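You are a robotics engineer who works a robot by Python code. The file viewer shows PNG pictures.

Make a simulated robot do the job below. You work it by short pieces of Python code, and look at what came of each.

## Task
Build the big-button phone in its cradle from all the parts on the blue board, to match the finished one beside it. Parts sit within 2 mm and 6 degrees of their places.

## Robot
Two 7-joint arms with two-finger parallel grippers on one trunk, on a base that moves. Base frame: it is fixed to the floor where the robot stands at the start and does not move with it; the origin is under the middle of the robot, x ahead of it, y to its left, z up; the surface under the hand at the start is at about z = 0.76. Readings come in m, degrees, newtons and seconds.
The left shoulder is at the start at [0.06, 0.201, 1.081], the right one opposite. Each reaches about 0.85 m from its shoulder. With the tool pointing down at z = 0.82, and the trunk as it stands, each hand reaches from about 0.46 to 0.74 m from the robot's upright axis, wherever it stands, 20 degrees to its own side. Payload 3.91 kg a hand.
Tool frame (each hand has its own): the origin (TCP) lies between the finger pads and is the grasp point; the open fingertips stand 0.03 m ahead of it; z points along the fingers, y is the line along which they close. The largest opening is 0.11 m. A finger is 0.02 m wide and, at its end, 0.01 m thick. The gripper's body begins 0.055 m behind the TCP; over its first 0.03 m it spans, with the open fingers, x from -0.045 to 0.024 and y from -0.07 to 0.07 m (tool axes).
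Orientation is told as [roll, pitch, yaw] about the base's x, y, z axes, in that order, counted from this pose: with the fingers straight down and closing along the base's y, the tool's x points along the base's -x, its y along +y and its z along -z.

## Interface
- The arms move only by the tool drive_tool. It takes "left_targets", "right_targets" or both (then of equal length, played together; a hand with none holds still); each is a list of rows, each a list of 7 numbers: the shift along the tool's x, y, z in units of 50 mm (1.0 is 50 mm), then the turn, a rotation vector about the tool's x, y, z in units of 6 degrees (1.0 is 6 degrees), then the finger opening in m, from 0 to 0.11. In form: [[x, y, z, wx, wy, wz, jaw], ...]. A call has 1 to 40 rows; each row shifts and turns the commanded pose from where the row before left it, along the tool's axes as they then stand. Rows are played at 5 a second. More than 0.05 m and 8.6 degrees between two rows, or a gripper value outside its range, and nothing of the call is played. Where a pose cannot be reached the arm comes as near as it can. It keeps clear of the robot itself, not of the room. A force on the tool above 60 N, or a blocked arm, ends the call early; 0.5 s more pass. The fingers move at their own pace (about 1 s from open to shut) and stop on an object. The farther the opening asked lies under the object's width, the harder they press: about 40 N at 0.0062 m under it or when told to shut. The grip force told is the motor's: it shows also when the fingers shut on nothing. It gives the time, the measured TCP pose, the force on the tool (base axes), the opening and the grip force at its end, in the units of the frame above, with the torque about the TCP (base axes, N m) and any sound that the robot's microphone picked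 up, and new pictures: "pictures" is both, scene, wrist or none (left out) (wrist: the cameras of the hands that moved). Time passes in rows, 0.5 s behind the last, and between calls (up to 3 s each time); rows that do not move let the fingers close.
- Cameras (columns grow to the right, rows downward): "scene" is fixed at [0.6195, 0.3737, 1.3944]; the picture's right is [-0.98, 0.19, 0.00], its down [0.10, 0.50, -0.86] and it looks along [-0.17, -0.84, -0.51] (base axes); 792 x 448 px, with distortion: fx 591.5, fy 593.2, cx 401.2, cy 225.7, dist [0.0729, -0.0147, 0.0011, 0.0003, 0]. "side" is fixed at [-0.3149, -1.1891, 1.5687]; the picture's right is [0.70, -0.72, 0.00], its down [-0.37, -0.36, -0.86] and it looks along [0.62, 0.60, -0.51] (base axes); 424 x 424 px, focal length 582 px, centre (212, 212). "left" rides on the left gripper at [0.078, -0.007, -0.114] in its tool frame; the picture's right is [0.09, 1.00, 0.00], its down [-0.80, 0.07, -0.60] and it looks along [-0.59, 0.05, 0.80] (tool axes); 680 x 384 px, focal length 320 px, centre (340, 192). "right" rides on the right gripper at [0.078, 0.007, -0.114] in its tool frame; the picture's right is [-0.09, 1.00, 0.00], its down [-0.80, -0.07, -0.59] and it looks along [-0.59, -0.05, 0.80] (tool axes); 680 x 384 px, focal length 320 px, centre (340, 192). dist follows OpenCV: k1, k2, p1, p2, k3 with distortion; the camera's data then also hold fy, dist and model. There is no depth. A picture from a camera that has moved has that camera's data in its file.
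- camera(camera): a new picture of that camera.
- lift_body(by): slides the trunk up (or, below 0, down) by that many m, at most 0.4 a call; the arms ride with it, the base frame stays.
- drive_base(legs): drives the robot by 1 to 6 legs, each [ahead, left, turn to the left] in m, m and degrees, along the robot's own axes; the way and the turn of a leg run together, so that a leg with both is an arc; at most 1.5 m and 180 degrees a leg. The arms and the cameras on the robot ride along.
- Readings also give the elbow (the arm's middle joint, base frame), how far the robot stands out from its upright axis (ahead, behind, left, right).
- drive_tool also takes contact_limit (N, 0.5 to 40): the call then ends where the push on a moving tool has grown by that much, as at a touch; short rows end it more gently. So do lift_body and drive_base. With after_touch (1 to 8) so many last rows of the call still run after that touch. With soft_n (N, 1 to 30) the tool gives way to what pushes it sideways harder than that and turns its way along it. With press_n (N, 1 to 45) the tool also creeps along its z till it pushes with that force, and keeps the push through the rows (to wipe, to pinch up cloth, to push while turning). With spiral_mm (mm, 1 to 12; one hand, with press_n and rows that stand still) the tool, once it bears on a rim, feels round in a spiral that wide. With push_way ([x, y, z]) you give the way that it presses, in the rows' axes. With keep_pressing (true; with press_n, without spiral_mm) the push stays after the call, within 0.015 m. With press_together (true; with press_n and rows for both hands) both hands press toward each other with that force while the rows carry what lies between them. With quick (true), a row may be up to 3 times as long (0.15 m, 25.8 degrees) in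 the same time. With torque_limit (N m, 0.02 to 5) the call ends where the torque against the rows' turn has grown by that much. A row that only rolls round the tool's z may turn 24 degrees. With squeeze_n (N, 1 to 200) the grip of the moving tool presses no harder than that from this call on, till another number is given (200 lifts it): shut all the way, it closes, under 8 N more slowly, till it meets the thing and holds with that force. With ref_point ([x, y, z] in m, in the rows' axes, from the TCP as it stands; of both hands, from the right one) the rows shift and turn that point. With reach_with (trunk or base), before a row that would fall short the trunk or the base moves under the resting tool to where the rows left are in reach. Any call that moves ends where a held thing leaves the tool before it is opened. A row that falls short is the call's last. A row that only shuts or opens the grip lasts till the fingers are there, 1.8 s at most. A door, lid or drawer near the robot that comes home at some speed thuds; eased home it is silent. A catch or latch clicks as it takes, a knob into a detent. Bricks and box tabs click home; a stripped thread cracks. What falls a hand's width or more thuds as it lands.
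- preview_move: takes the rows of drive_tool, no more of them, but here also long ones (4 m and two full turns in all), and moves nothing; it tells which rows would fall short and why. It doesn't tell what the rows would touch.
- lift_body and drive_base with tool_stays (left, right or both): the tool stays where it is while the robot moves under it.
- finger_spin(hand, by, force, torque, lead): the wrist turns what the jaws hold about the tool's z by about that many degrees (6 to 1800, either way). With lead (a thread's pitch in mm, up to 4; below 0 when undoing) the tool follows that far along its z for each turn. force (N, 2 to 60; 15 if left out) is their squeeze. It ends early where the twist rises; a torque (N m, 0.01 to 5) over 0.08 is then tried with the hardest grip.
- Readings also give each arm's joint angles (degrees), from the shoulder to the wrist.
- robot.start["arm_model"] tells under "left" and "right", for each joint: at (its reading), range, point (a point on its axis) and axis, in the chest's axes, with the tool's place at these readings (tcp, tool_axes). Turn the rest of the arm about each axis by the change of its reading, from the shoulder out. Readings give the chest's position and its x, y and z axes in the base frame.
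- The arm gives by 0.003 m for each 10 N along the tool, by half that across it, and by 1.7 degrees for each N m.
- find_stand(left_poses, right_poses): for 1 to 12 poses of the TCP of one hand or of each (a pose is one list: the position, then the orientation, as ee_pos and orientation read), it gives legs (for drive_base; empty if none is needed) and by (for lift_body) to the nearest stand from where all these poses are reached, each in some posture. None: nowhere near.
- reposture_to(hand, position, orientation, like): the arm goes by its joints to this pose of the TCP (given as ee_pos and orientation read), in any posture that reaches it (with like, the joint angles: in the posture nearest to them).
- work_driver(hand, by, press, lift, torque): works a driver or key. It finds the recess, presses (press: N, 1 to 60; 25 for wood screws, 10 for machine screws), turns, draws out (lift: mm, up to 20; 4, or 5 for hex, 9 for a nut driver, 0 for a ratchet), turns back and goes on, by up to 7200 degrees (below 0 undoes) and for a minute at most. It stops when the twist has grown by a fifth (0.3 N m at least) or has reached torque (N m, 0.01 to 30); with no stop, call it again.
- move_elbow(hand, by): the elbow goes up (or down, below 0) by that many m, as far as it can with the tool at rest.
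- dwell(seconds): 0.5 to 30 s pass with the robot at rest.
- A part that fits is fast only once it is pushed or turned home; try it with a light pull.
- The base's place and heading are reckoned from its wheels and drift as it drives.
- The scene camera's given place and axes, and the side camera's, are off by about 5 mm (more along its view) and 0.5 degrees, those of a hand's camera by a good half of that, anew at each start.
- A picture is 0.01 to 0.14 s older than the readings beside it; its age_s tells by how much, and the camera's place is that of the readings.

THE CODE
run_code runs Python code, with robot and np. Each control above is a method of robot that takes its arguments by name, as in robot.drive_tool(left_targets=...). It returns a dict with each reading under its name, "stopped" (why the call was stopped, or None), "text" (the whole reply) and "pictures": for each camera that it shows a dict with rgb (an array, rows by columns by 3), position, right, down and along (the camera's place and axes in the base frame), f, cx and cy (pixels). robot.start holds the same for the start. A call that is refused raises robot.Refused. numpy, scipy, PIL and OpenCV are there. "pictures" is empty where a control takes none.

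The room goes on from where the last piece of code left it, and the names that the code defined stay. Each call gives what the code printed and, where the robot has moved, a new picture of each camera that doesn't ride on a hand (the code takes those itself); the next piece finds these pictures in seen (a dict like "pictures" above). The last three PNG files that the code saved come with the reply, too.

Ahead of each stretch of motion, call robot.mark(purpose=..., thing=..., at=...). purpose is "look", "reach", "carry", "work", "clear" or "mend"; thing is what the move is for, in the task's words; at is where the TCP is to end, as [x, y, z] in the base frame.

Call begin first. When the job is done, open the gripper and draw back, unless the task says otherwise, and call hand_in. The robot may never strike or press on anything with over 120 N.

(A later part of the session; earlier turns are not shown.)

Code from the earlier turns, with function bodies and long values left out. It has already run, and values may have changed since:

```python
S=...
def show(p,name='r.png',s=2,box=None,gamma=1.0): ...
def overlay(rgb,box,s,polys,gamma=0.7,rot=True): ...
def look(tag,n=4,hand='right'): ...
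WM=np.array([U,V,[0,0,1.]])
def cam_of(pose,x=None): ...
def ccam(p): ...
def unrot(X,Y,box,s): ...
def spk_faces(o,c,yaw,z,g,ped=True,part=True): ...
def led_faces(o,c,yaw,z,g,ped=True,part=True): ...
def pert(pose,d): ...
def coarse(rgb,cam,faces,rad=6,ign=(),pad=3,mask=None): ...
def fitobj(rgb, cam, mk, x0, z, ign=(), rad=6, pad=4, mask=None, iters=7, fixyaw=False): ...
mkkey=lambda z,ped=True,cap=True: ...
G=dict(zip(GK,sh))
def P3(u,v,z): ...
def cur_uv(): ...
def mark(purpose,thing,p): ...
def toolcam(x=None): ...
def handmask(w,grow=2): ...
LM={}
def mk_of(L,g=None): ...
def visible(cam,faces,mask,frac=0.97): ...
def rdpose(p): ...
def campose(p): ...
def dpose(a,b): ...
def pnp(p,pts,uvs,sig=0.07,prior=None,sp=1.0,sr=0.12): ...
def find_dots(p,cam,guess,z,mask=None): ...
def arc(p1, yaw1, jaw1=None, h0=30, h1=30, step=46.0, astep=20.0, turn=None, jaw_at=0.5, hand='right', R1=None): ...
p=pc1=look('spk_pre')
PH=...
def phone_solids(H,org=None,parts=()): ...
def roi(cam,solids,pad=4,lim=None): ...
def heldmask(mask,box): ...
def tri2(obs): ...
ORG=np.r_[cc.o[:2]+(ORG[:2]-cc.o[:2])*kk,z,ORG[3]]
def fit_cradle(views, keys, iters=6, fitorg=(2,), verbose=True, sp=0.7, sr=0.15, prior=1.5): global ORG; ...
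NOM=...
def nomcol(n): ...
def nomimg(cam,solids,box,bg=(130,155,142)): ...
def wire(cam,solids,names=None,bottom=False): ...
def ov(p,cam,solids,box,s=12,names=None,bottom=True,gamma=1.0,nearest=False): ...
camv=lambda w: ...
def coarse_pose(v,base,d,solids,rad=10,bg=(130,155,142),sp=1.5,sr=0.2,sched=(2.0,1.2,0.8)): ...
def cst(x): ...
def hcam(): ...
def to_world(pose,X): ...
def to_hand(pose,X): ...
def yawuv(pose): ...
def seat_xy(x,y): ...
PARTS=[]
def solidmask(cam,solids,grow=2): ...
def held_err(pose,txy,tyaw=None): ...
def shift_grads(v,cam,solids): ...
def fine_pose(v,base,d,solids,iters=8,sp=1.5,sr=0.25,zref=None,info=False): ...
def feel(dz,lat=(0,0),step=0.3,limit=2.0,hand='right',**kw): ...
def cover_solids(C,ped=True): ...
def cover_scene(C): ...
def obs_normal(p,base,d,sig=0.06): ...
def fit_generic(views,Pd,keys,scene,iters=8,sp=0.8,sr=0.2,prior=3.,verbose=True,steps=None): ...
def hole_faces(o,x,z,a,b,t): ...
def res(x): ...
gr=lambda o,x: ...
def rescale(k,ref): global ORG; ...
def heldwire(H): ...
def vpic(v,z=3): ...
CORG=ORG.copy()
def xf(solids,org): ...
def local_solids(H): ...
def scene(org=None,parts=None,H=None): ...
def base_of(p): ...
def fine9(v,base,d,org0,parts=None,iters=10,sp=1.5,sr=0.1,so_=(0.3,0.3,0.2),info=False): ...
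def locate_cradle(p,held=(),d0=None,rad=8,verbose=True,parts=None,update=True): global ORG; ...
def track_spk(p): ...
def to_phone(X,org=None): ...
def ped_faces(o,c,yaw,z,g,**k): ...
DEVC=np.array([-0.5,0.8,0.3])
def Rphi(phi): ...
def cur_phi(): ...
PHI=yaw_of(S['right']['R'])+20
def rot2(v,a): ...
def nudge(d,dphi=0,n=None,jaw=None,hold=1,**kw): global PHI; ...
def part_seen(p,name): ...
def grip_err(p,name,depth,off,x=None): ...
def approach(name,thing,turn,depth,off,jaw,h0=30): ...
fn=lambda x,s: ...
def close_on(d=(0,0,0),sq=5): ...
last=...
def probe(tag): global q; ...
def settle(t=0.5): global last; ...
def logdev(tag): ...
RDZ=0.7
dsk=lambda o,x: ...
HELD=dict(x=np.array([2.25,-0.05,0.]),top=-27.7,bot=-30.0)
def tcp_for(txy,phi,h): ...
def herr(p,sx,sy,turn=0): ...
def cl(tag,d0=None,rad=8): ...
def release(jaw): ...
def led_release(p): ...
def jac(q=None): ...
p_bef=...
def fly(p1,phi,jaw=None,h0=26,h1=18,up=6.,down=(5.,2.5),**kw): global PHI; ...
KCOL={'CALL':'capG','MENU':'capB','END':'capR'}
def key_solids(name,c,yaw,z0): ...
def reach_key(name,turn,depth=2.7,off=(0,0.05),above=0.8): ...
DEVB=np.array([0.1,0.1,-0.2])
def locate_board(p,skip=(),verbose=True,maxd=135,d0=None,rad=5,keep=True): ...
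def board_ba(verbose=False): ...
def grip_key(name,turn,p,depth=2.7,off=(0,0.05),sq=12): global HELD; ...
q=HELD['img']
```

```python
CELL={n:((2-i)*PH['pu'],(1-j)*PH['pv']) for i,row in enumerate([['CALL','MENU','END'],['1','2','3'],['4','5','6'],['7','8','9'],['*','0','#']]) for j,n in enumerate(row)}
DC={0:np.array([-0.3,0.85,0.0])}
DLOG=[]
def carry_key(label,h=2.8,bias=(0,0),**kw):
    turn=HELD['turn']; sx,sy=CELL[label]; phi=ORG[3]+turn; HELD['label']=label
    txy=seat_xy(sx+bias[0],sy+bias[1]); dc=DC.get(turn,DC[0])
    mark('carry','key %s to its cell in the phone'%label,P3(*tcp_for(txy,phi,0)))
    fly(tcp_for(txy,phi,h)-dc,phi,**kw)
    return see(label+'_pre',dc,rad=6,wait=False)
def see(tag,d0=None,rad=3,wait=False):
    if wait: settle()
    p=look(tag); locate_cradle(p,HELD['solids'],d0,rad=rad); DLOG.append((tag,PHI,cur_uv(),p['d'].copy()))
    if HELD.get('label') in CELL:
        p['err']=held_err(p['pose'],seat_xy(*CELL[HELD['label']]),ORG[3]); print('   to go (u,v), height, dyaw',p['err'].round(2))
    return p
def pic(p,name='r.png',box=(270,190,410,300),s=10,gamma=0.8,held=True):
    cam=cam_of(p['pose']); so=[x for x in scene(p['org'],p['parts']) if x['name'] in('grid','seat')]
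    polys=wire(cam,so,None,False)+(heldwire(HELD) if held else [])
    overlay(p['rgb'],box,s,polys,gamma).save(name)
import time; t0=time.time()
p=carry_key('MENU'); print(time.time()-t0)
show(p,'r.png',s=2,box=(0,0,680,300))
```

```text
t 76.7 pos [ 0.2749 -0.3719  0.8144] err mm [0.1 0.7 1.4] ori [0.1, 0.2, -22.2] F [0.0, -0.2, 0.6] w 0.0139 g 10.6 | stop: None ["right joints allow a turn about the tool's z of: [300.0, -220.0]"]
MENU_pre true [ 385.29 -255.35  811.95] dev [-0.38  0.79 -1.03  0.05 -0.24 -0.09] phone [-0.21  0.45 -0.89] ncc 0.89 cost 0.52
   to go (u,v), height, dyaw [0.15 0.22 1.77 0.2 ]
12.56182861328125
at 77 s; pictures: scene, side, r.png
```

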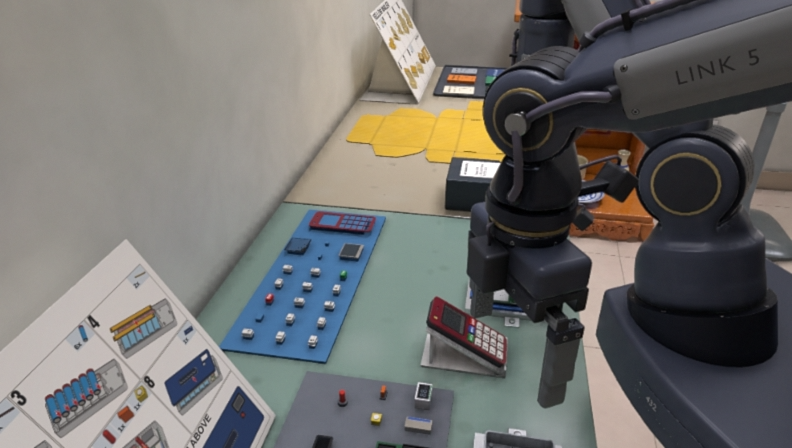

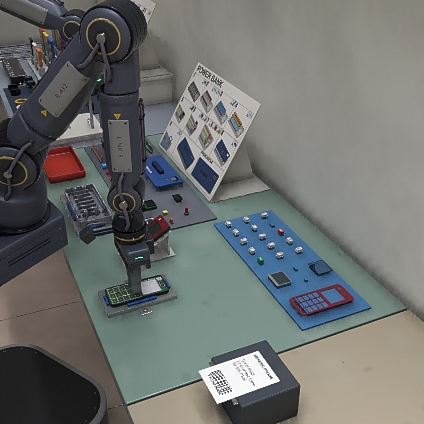

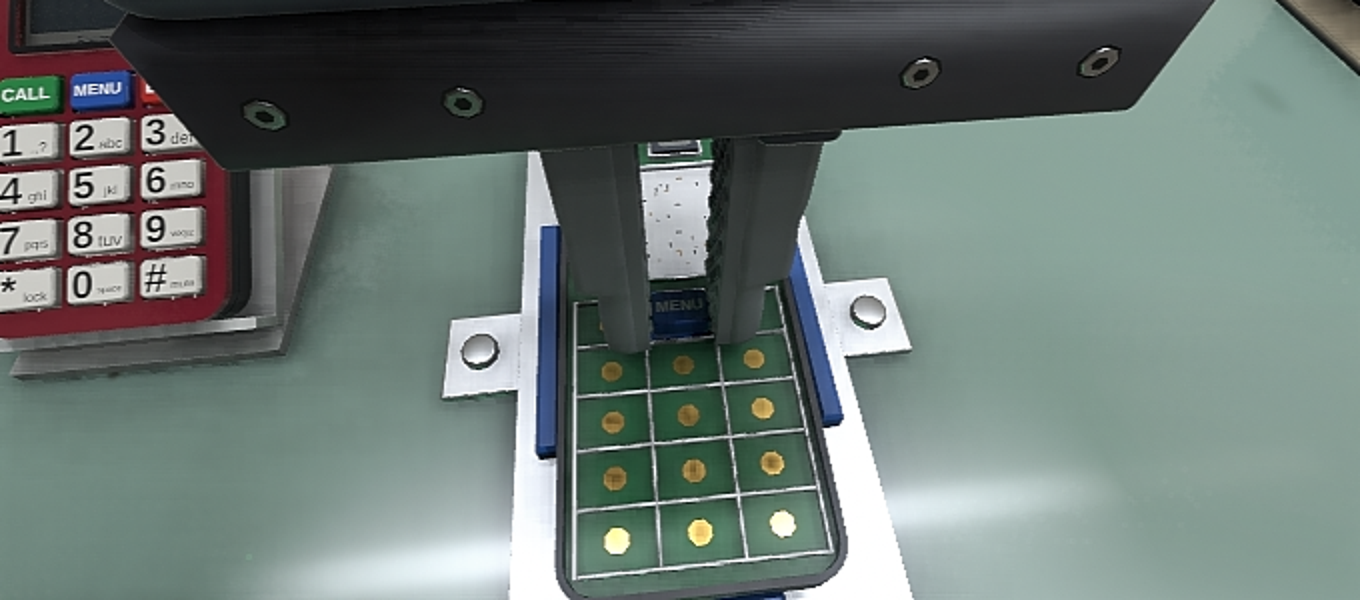

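```python
pic(p,'r.png',box=(290,100,400,170),s=14,gamma=0.6)
show(p,'r2.png',s=14,box=(290,100,400,170),gamma=0.6)
print(last['right_ee_pos'],(WM@np.array(last['right_ee_pos'])*1000).round(2),cur_uv().round(2), p['pose'][0])
```

```text
[0.2749, -0.3719, 0.8144] [ 385.52 -255.45  814.4 ] [ 385.67 -256.14  812.98] [ 385.28582557 -255.34737987  811.95122327]
at 77 s; pictures: r.png, r2.png
```

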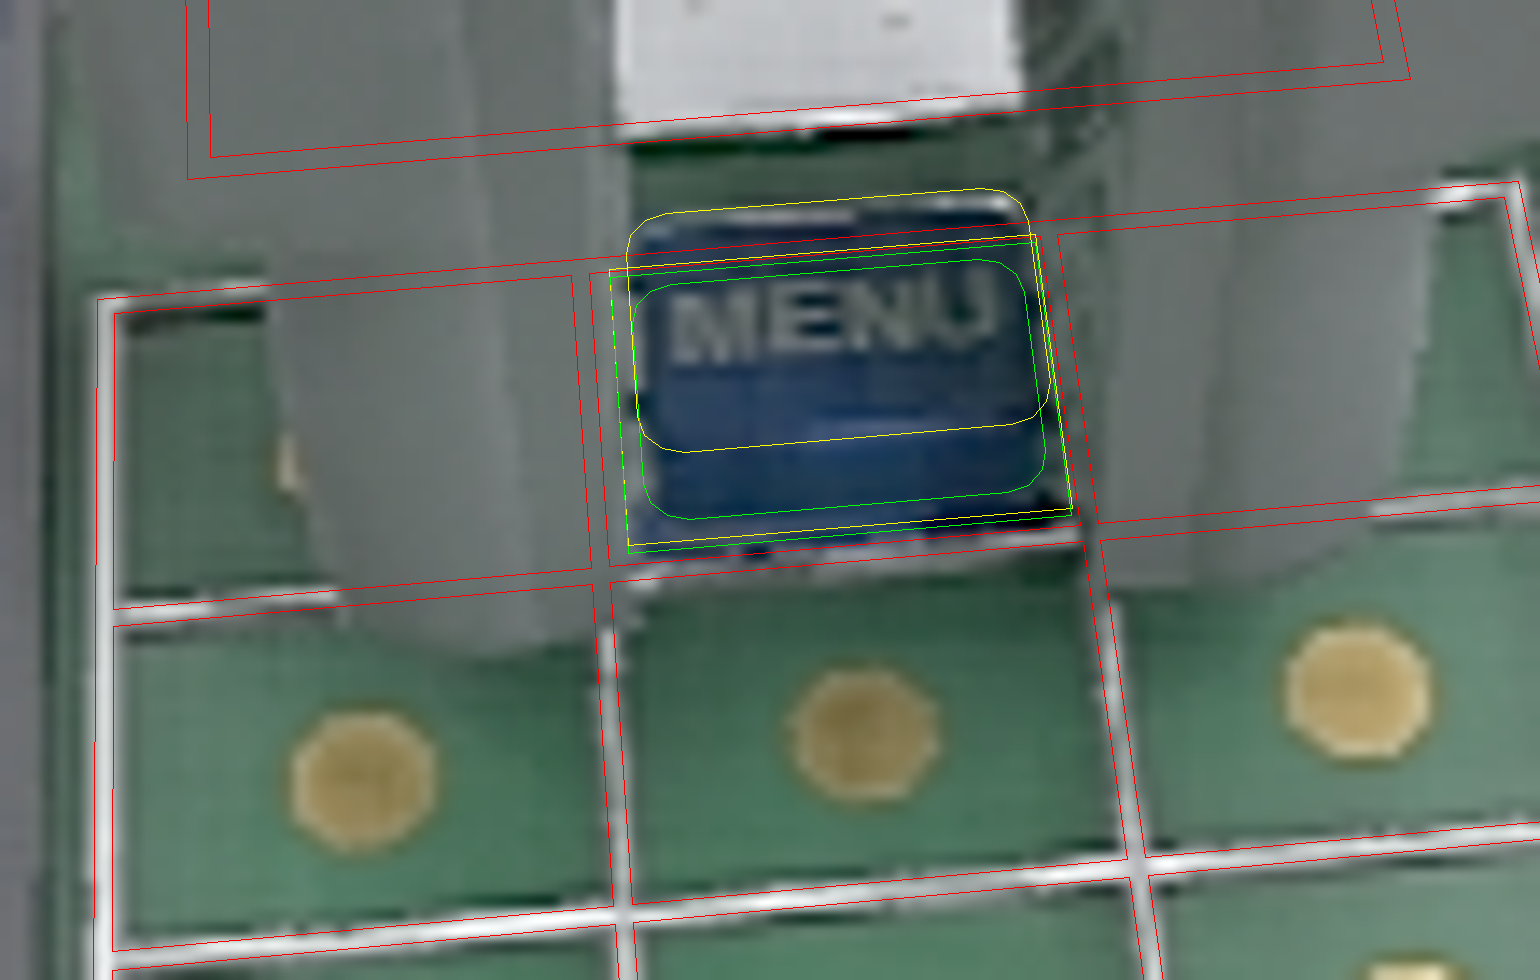

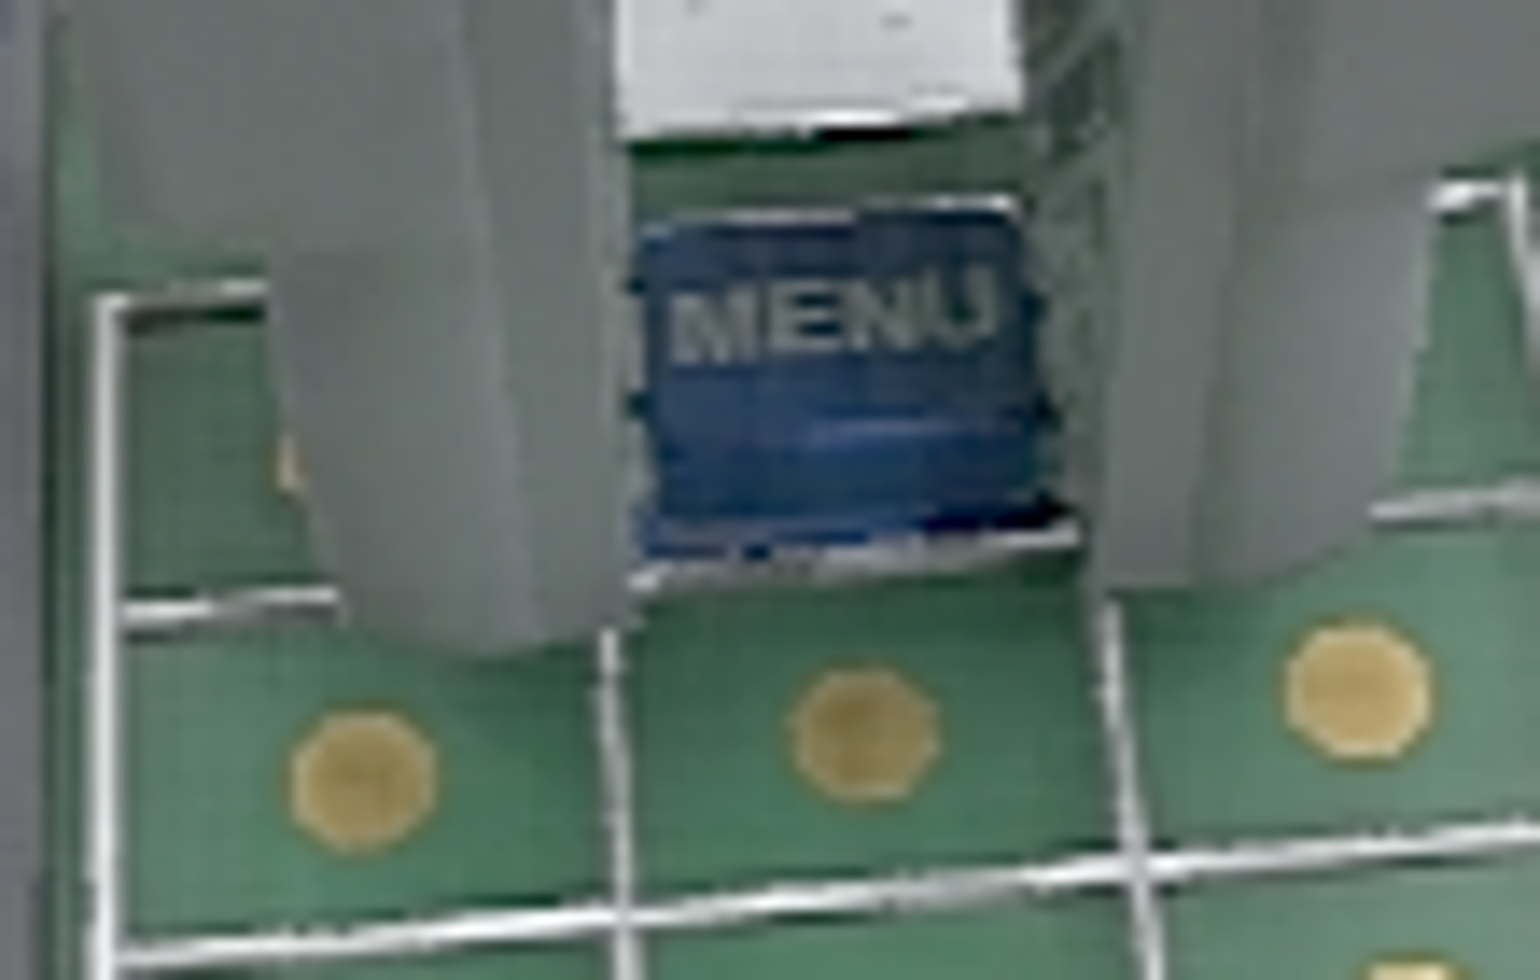

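```python
r=feel(-3.0,lat=(0.1,0.1),step=0.5,limit=2.0)
p=see('MENU_dn',p['d'])
print((WM@np.array(last['right_ee_pos'])*1000).round(2),cur_uv().round(2))
pic(p,'r.png',box=(290,100,400,170),s=14,gamma=0.6)
```

```text
t 77.9 pos [ 0.2739 -0.3712  0.8127] err mm [-1.   1.3  2.7] ori [0.1, 0.2, -22.2] F [-0.4, -0.4, 0.1] w 0.0139 g 10.9 | stop: stopped in row 3 (right hand): the force on the tool changed by as much as was asked; the commanded pose now lies on the row's line, as far along as the tool got ["right joints allow a turn about the tool's z of: [290.0, -220.0]", "stopped in row 3 (right hand): the force on the tool changed by as much as was asked; the commanded pose now lies on the row's line, as far along as the tool got"]
MENU_dn true [ 385.42 -254.33  812.01] dev [-0.35  1.71  0.01 -0.   -0.13 -0.05] phone [-0.25  0.39 -0.87] ncc 0.80 cost 0.50
   to go (u,v), height, dyaw [-0.01 -0.9   1.83  0.19]
[ 384.34 -255.13  812.7 ] [ 385.77 -256.04  812.  ]
at 78 s; pictures: scene, side, r.png
```

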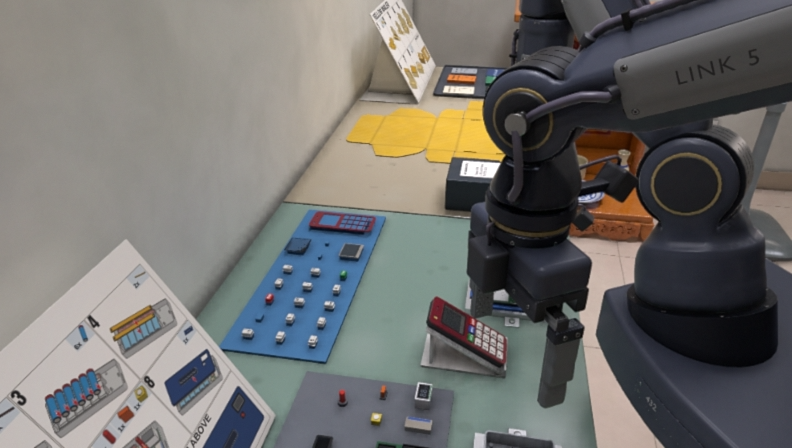

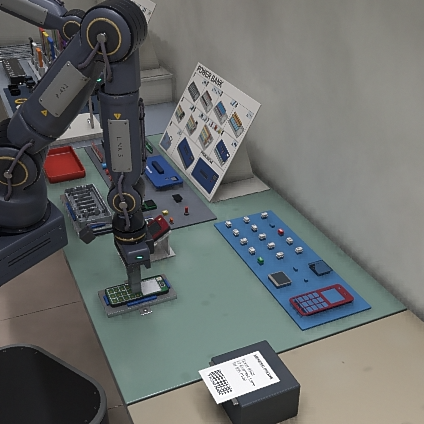

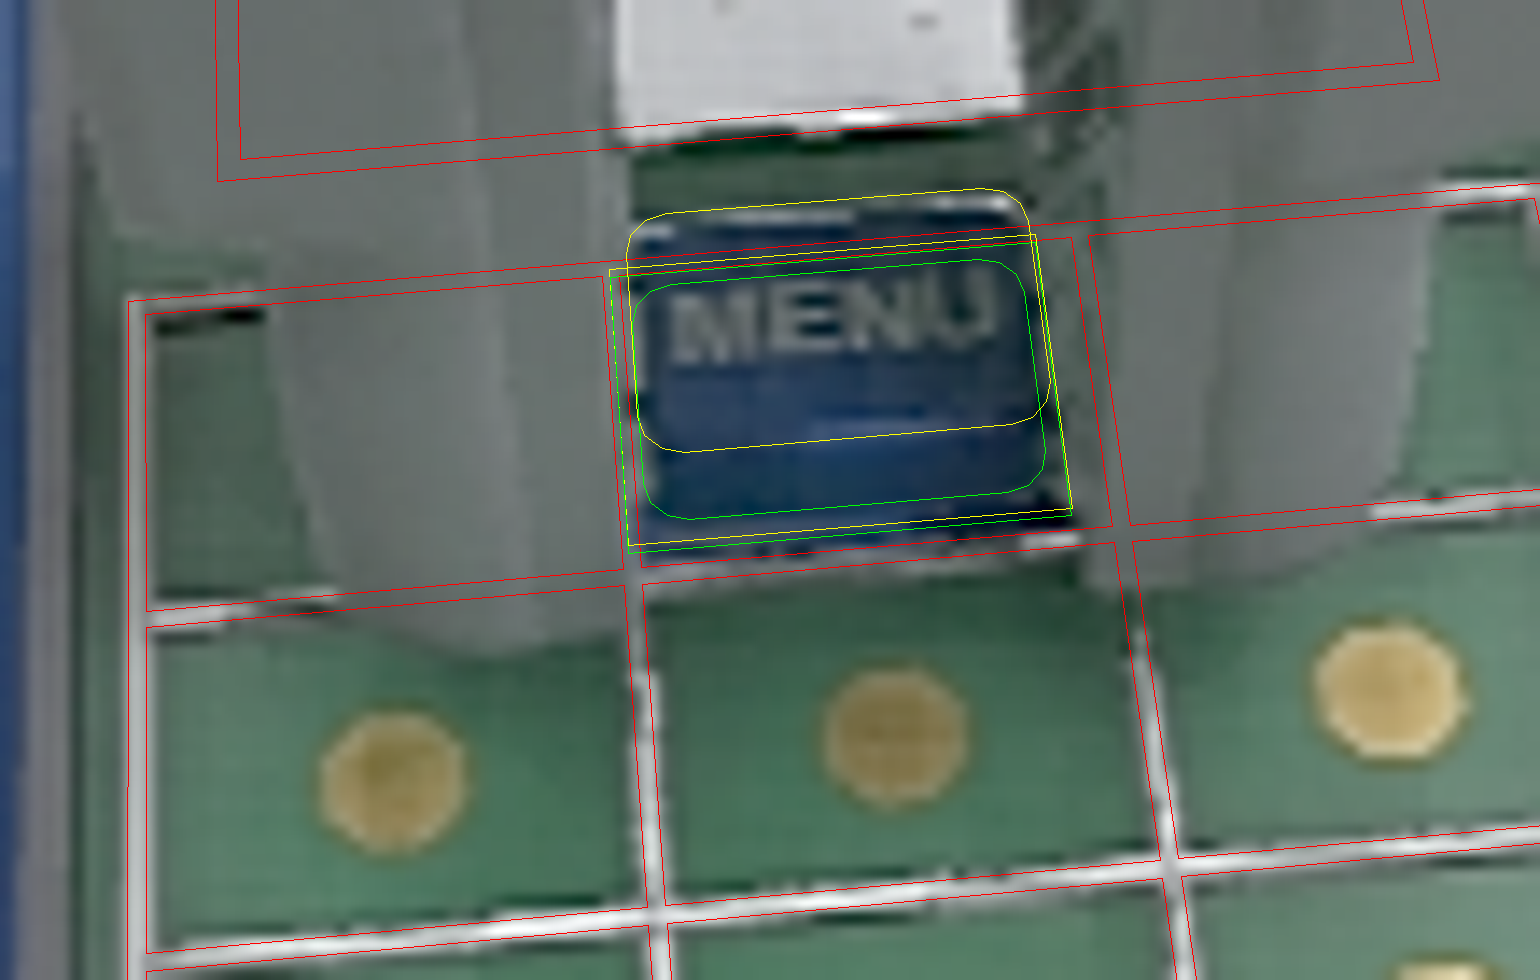

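```python
r=nudge((0,-0.25,-1.6),n=2,hold=0)
p=see('MENU_dn2',p['d'])
print((WM@np.array(last['right_ee_pos'])*1000).round(2),cur_uv().round(2))
pic(p,'r.png',box=(290,100,400,170),s=14,gamma=0.6)
```

```text
t 78.3 pos [ 0.2739 -0.3716  0.8123] err mm [-0.9  1.2  1.9] ori [0.1, 0.2, -22.2] F [0.7, -0.3, 1.1] w 0.0139 g 10.9 | stop: None ["right joints allow a turn about the tool's z of: [290.0, -220.0]"]
MENU_dn2 true [ 385.56 -254.69  811.63] dev [-0.21  1.6   1.23 -0.01 -0.12 -0.06] phone [-0.25  0.41 -0.87] ncc 0.84 cost 0.49
   to go (u,v), height, dyaw [-0.16 -0.52  1.46  0.2 ]
[ 384.48 -255.51  812.3 ] [ 385.77 -256.29  810.4 ]
at 78 s; pictures: scene, side, r.png
```

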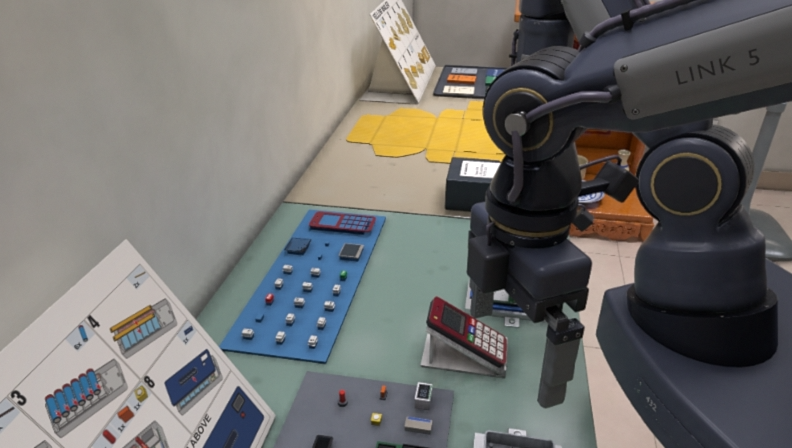

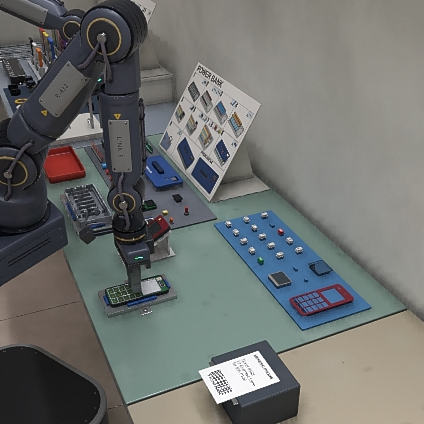

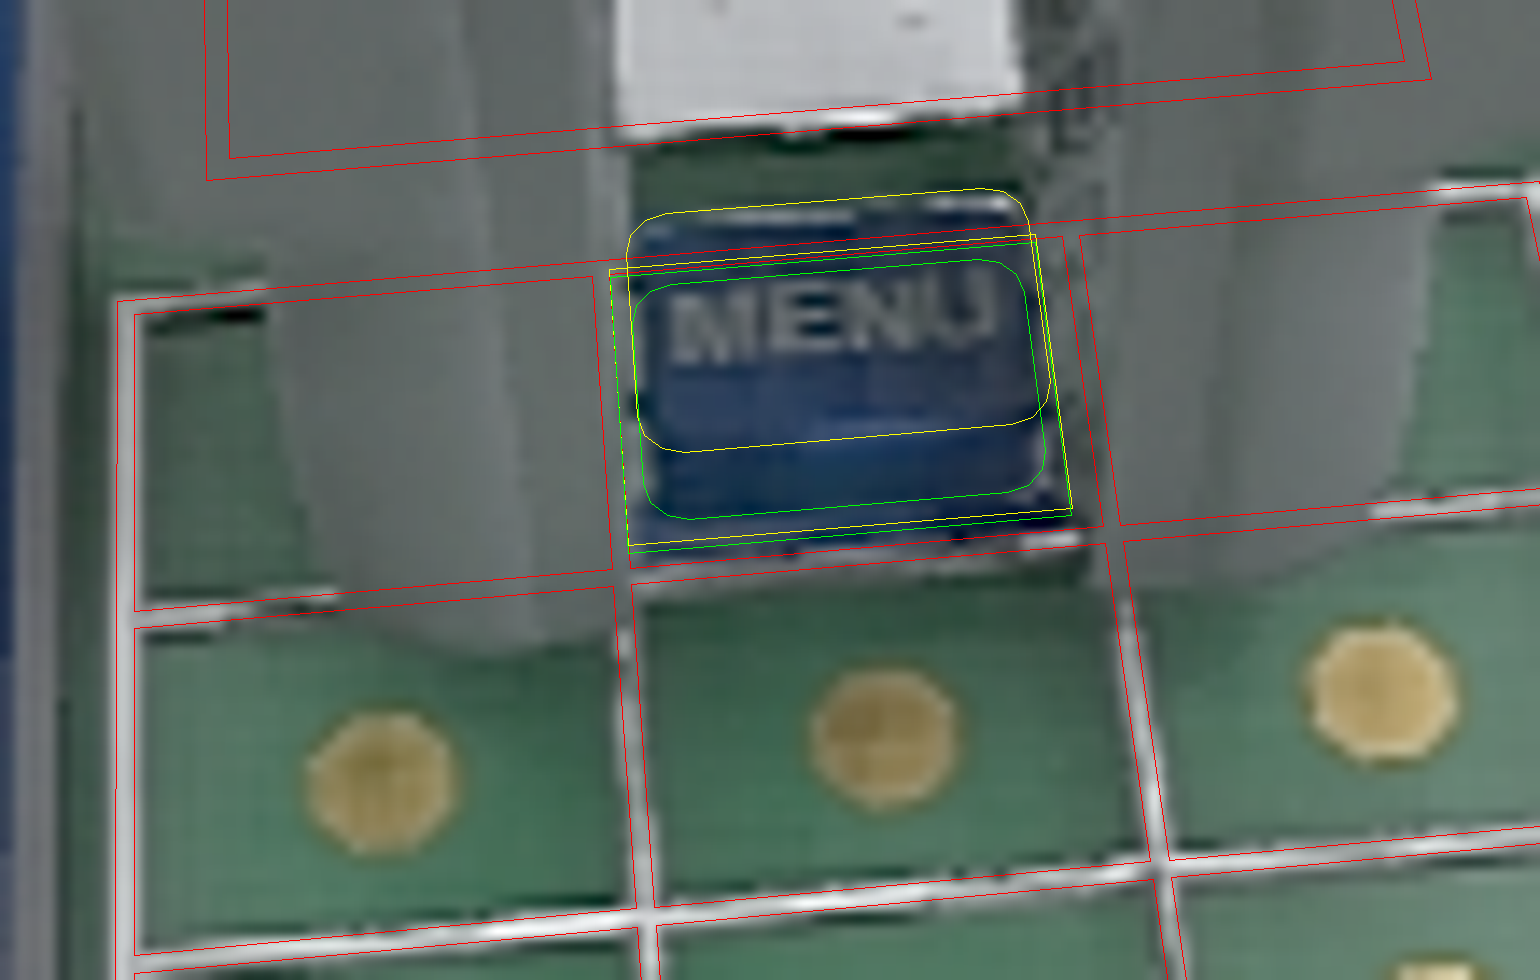

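```python
r=nudge((-0.1,-0.6,-0.8),n=2,hold=0)
p=see('MENU_dn3',p['d'])
print((WM@np.array(last['right_ee_pos'])*1000).round(2),cur_uv().round(2))
pic(p,'r.png',box=(290,100,400,170),s=14,gamma=0.6)
```

```text
t 79.1 pos [ 0.2736 -0.3707  0.8114] err mm [-0.9  2.6  1.8] ori [0.1, 0.2, -22.2] F [0.9, 1.2, 2.6] w 0.0139 g 10.8 | stop: None ["right joints allow a turn about the tool's z of: [290.0, -220.0]"]
MENU_dn3 true [ 385.66 -255.42  810.51] dev [-0.01  1.47  0.91 -0.11 -0.12 -0.01] phone [-0.24  0.41 -0.87] ncc 0.86 cost 0.53
   to go (u,v), height, dyaw [-0.24  0.21  0.33  0.18]
[ 383.89 -254.77  811.4 ] [ 385.67 -256.89  809.6 ]
at 79 s; pictures: scene, side, r.png
```

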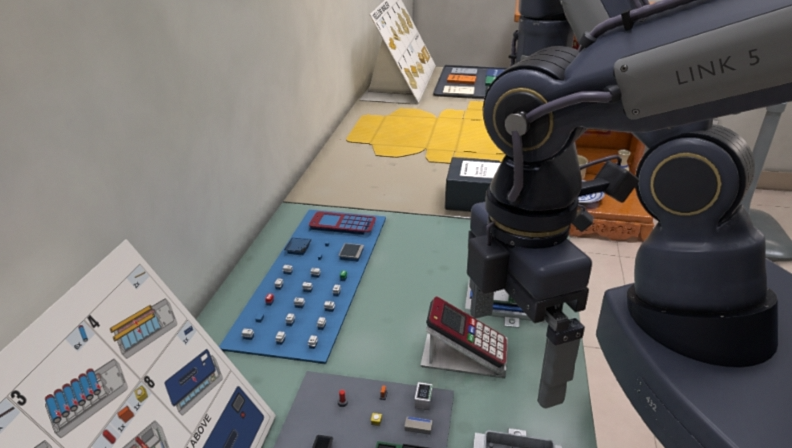

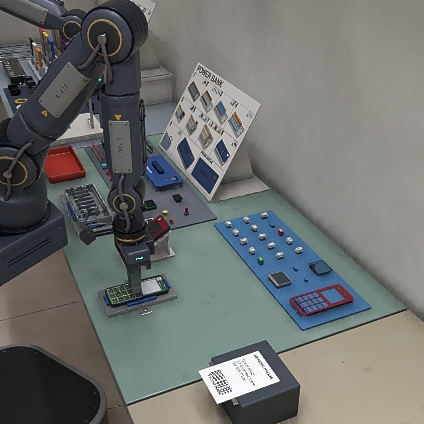

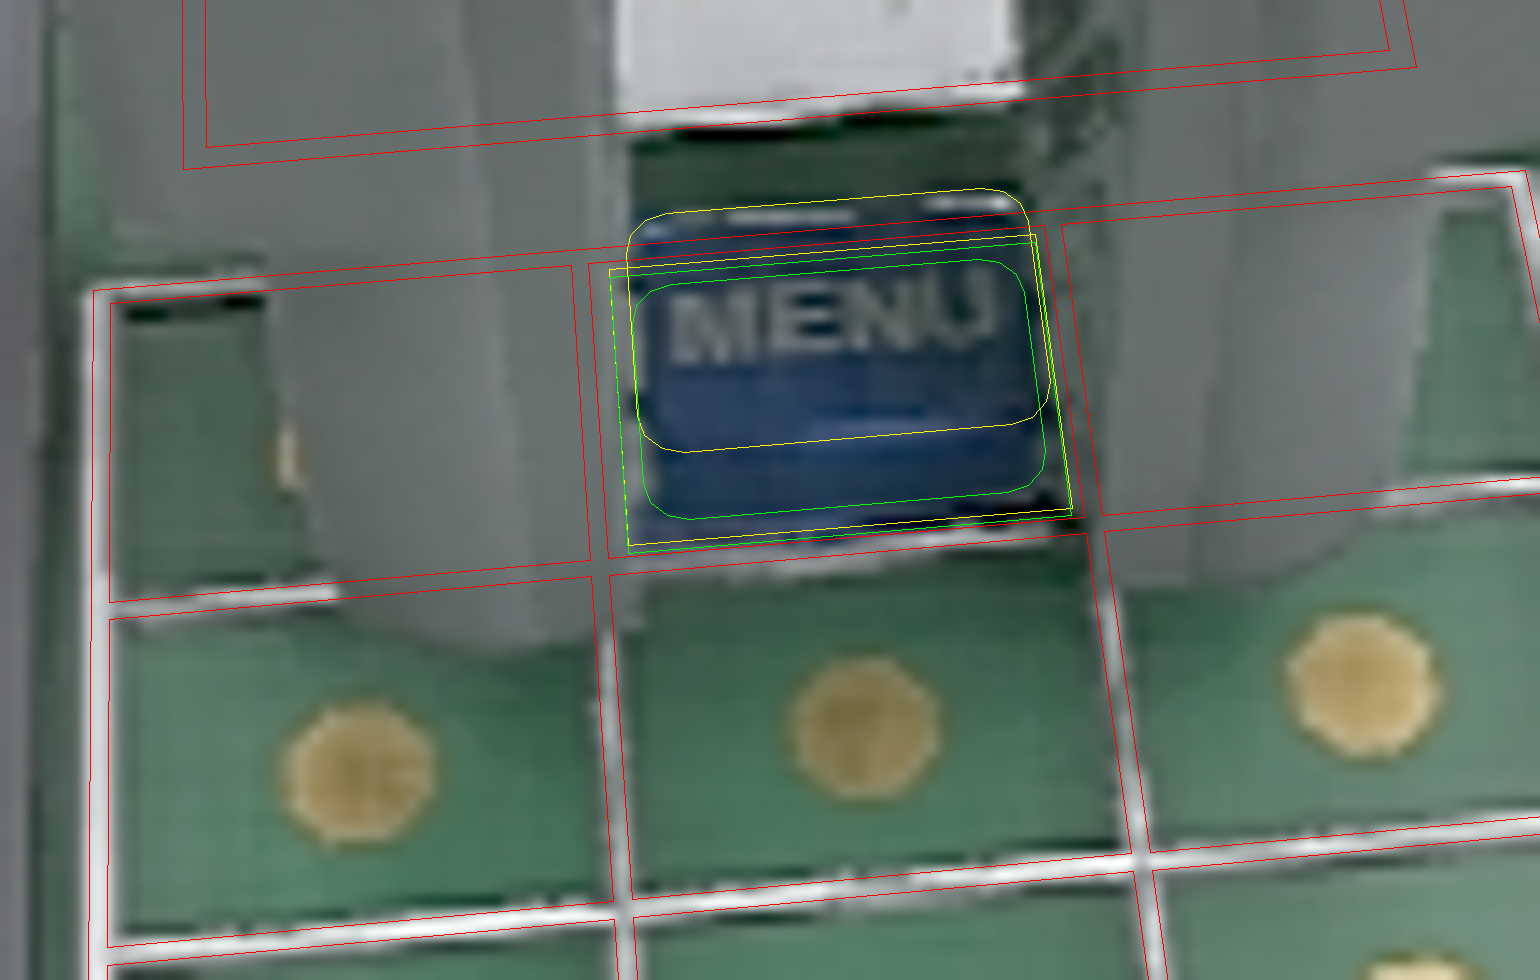

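```python
def let_go(jaw,label=None):
    global PARTS,HELD
    label=label or HELD['label']
    mark('clear','key %s in the phone'%label,S['right']['p']+[0,0,0.006])
    release(jaw)
    PARTS=PARTS+key_solids(label,CELL[label],0,0.2); HELD=dict(solids=[],label=None,x=np.zeros(3),bot=-30,turn=HELD['turn'])
    q=see(label+'_rel',p['d']); return q
def keypic(q,name='r.png',box=(270,90,420,190),s=10,gamma=0.8):
    cam=cam_of(q['pose']); so=[x for x in scene(q['org'],q['parts']) if x['name'] in('grid','cap','capB','capG','capR')]
    a=overlay(q['rgb'],box,s,wire(cam,so,None,False),gamma); a.save(name)
q=let_go(0.021)
keypic(q); show(q,'r2.png',s=10,box=(270,90,420,190),gamma=0.8)
```

```text
t 80.0 pos [ 0.2746 -0.3722  0.8109] err mm [0.1 1.1 1.3] ori [0.1, 0.3, -22.2] F [0.2, 0.0, 0.0] w 0.0209 g 0.0 | stop: None ["right joints allow a turn about the tool's z of: [290.0, -220.0]"]
MENU_rel true [ 385.94 -255.56  809.7 ] dev [ 0.27  1.33  0.1  -0.03 -0.14 -0.01] phone [-0.22  0.38 -0.85] ncc 0.85 cost 0.53
at 80 s; pictures: scene, side, r.png, r2.png
```

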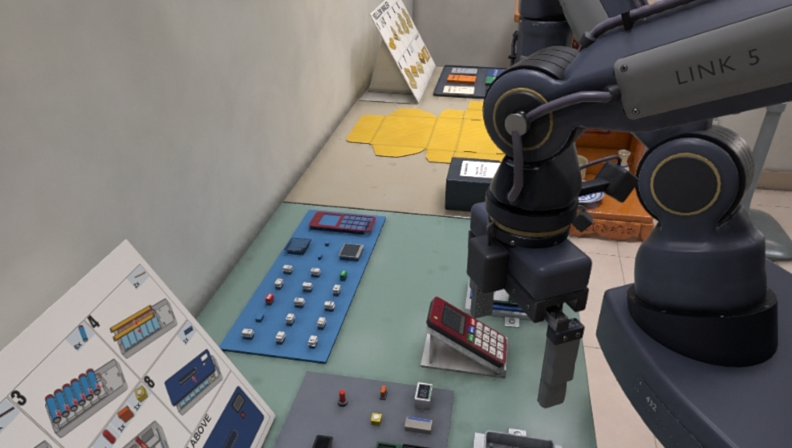

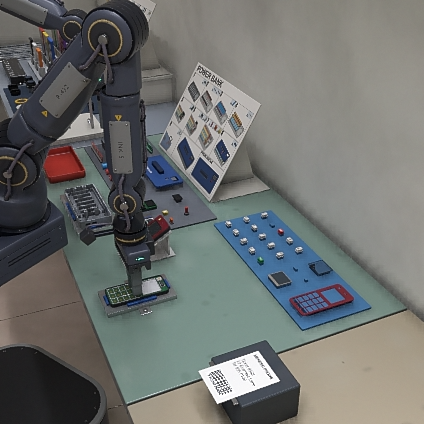

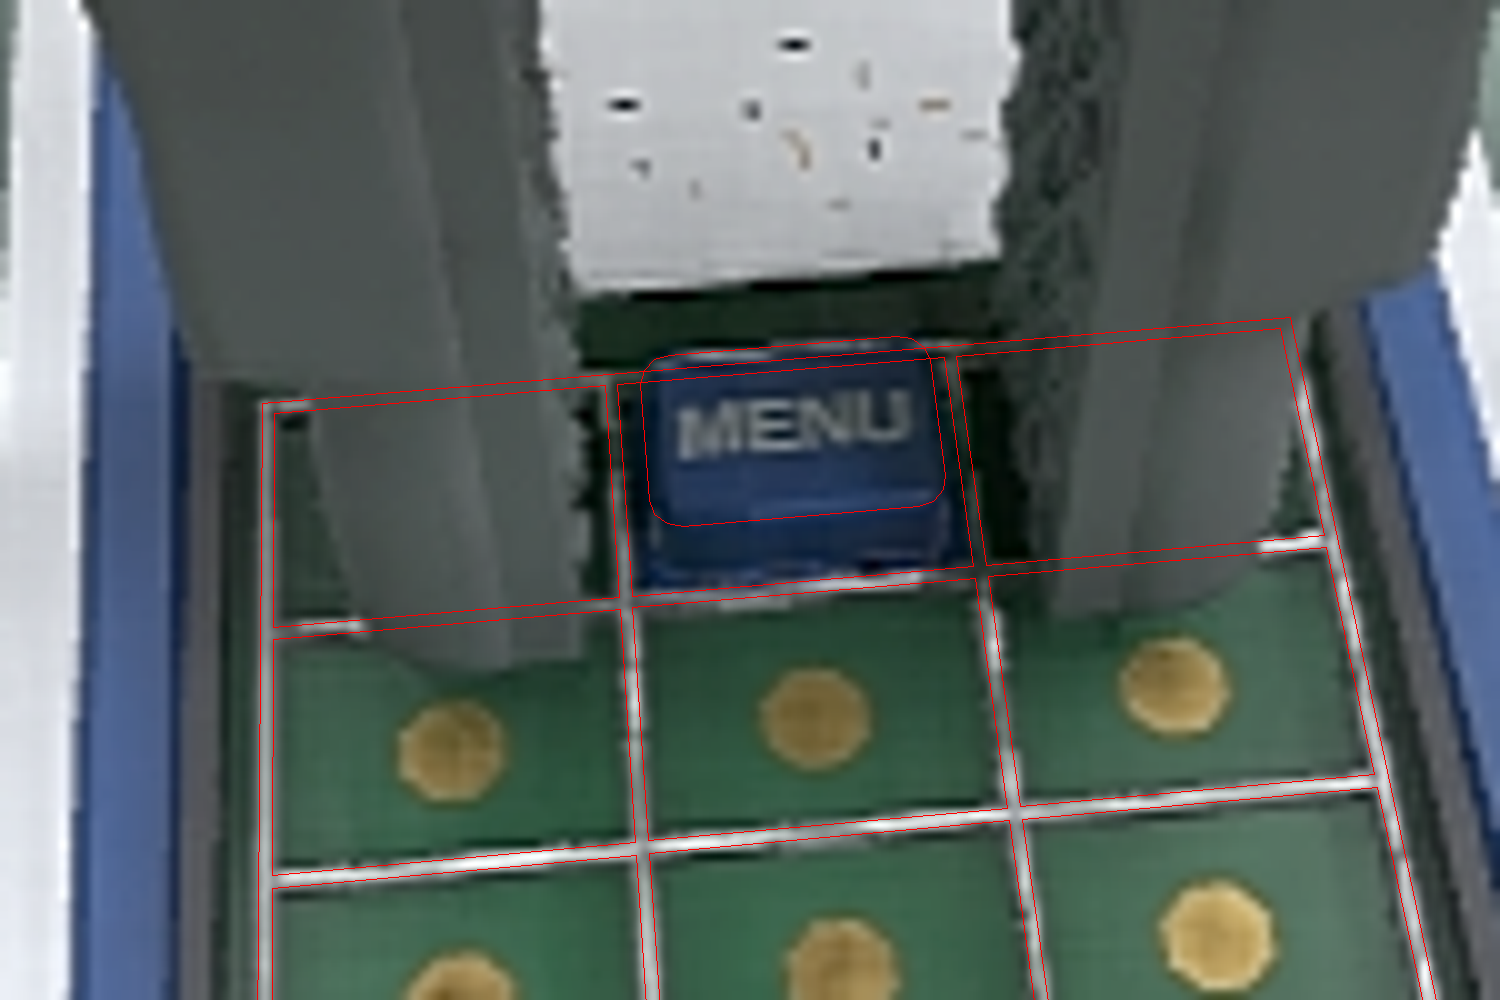

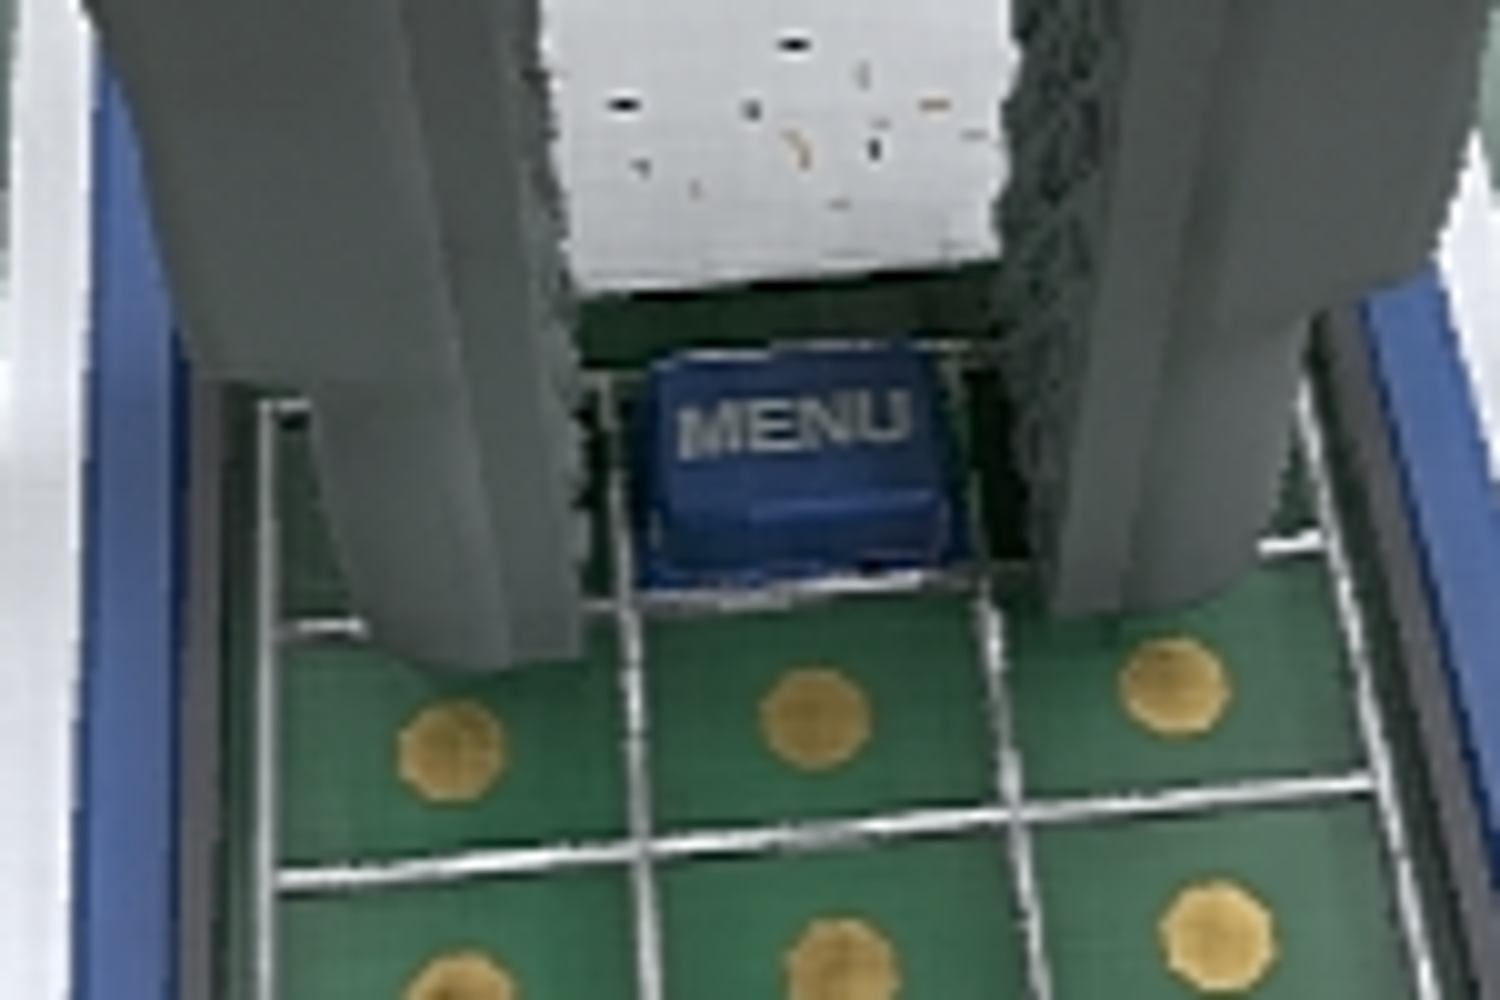

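```python
p,e=reach_key('2',0)
show(p,'r.png',s=2,box=(0,0,680,300))
show(p,'r2.png',s=5,box=(130,100,490,200))
print({k:round(v,1) for k,v in p['yaws'].items()})
```

```text
t 83.0 pos [ 0.6015 -0.3666  0.8061] err mm [ 0.2  0.5 -0.5] ori [0.1, 0.0, -21.4] F [-0.6, -0.9, 0.3] w 0.0219 g 0.1 | stop: None ["right joints allow a turn about the tool's z of: [210.0, -210.0]"]
2_at true [ 691.55 -138.58  806.69] dev [ 0.94  0.75  0.13  0.03 -0.   -0.  ] n 5 rms 0.23  
to go [-0.59 -0.65 -1.13] seen dyaw -0.1
{'a0': np.float64(-1.3), 'a2': np.float64(88.6), '4': np.float64(-1.3), 'CALL': np.float64(179.1), '2': np.float64(-1.4)}
at 83 s; pictures: scene, side, r.png, r2.png
```

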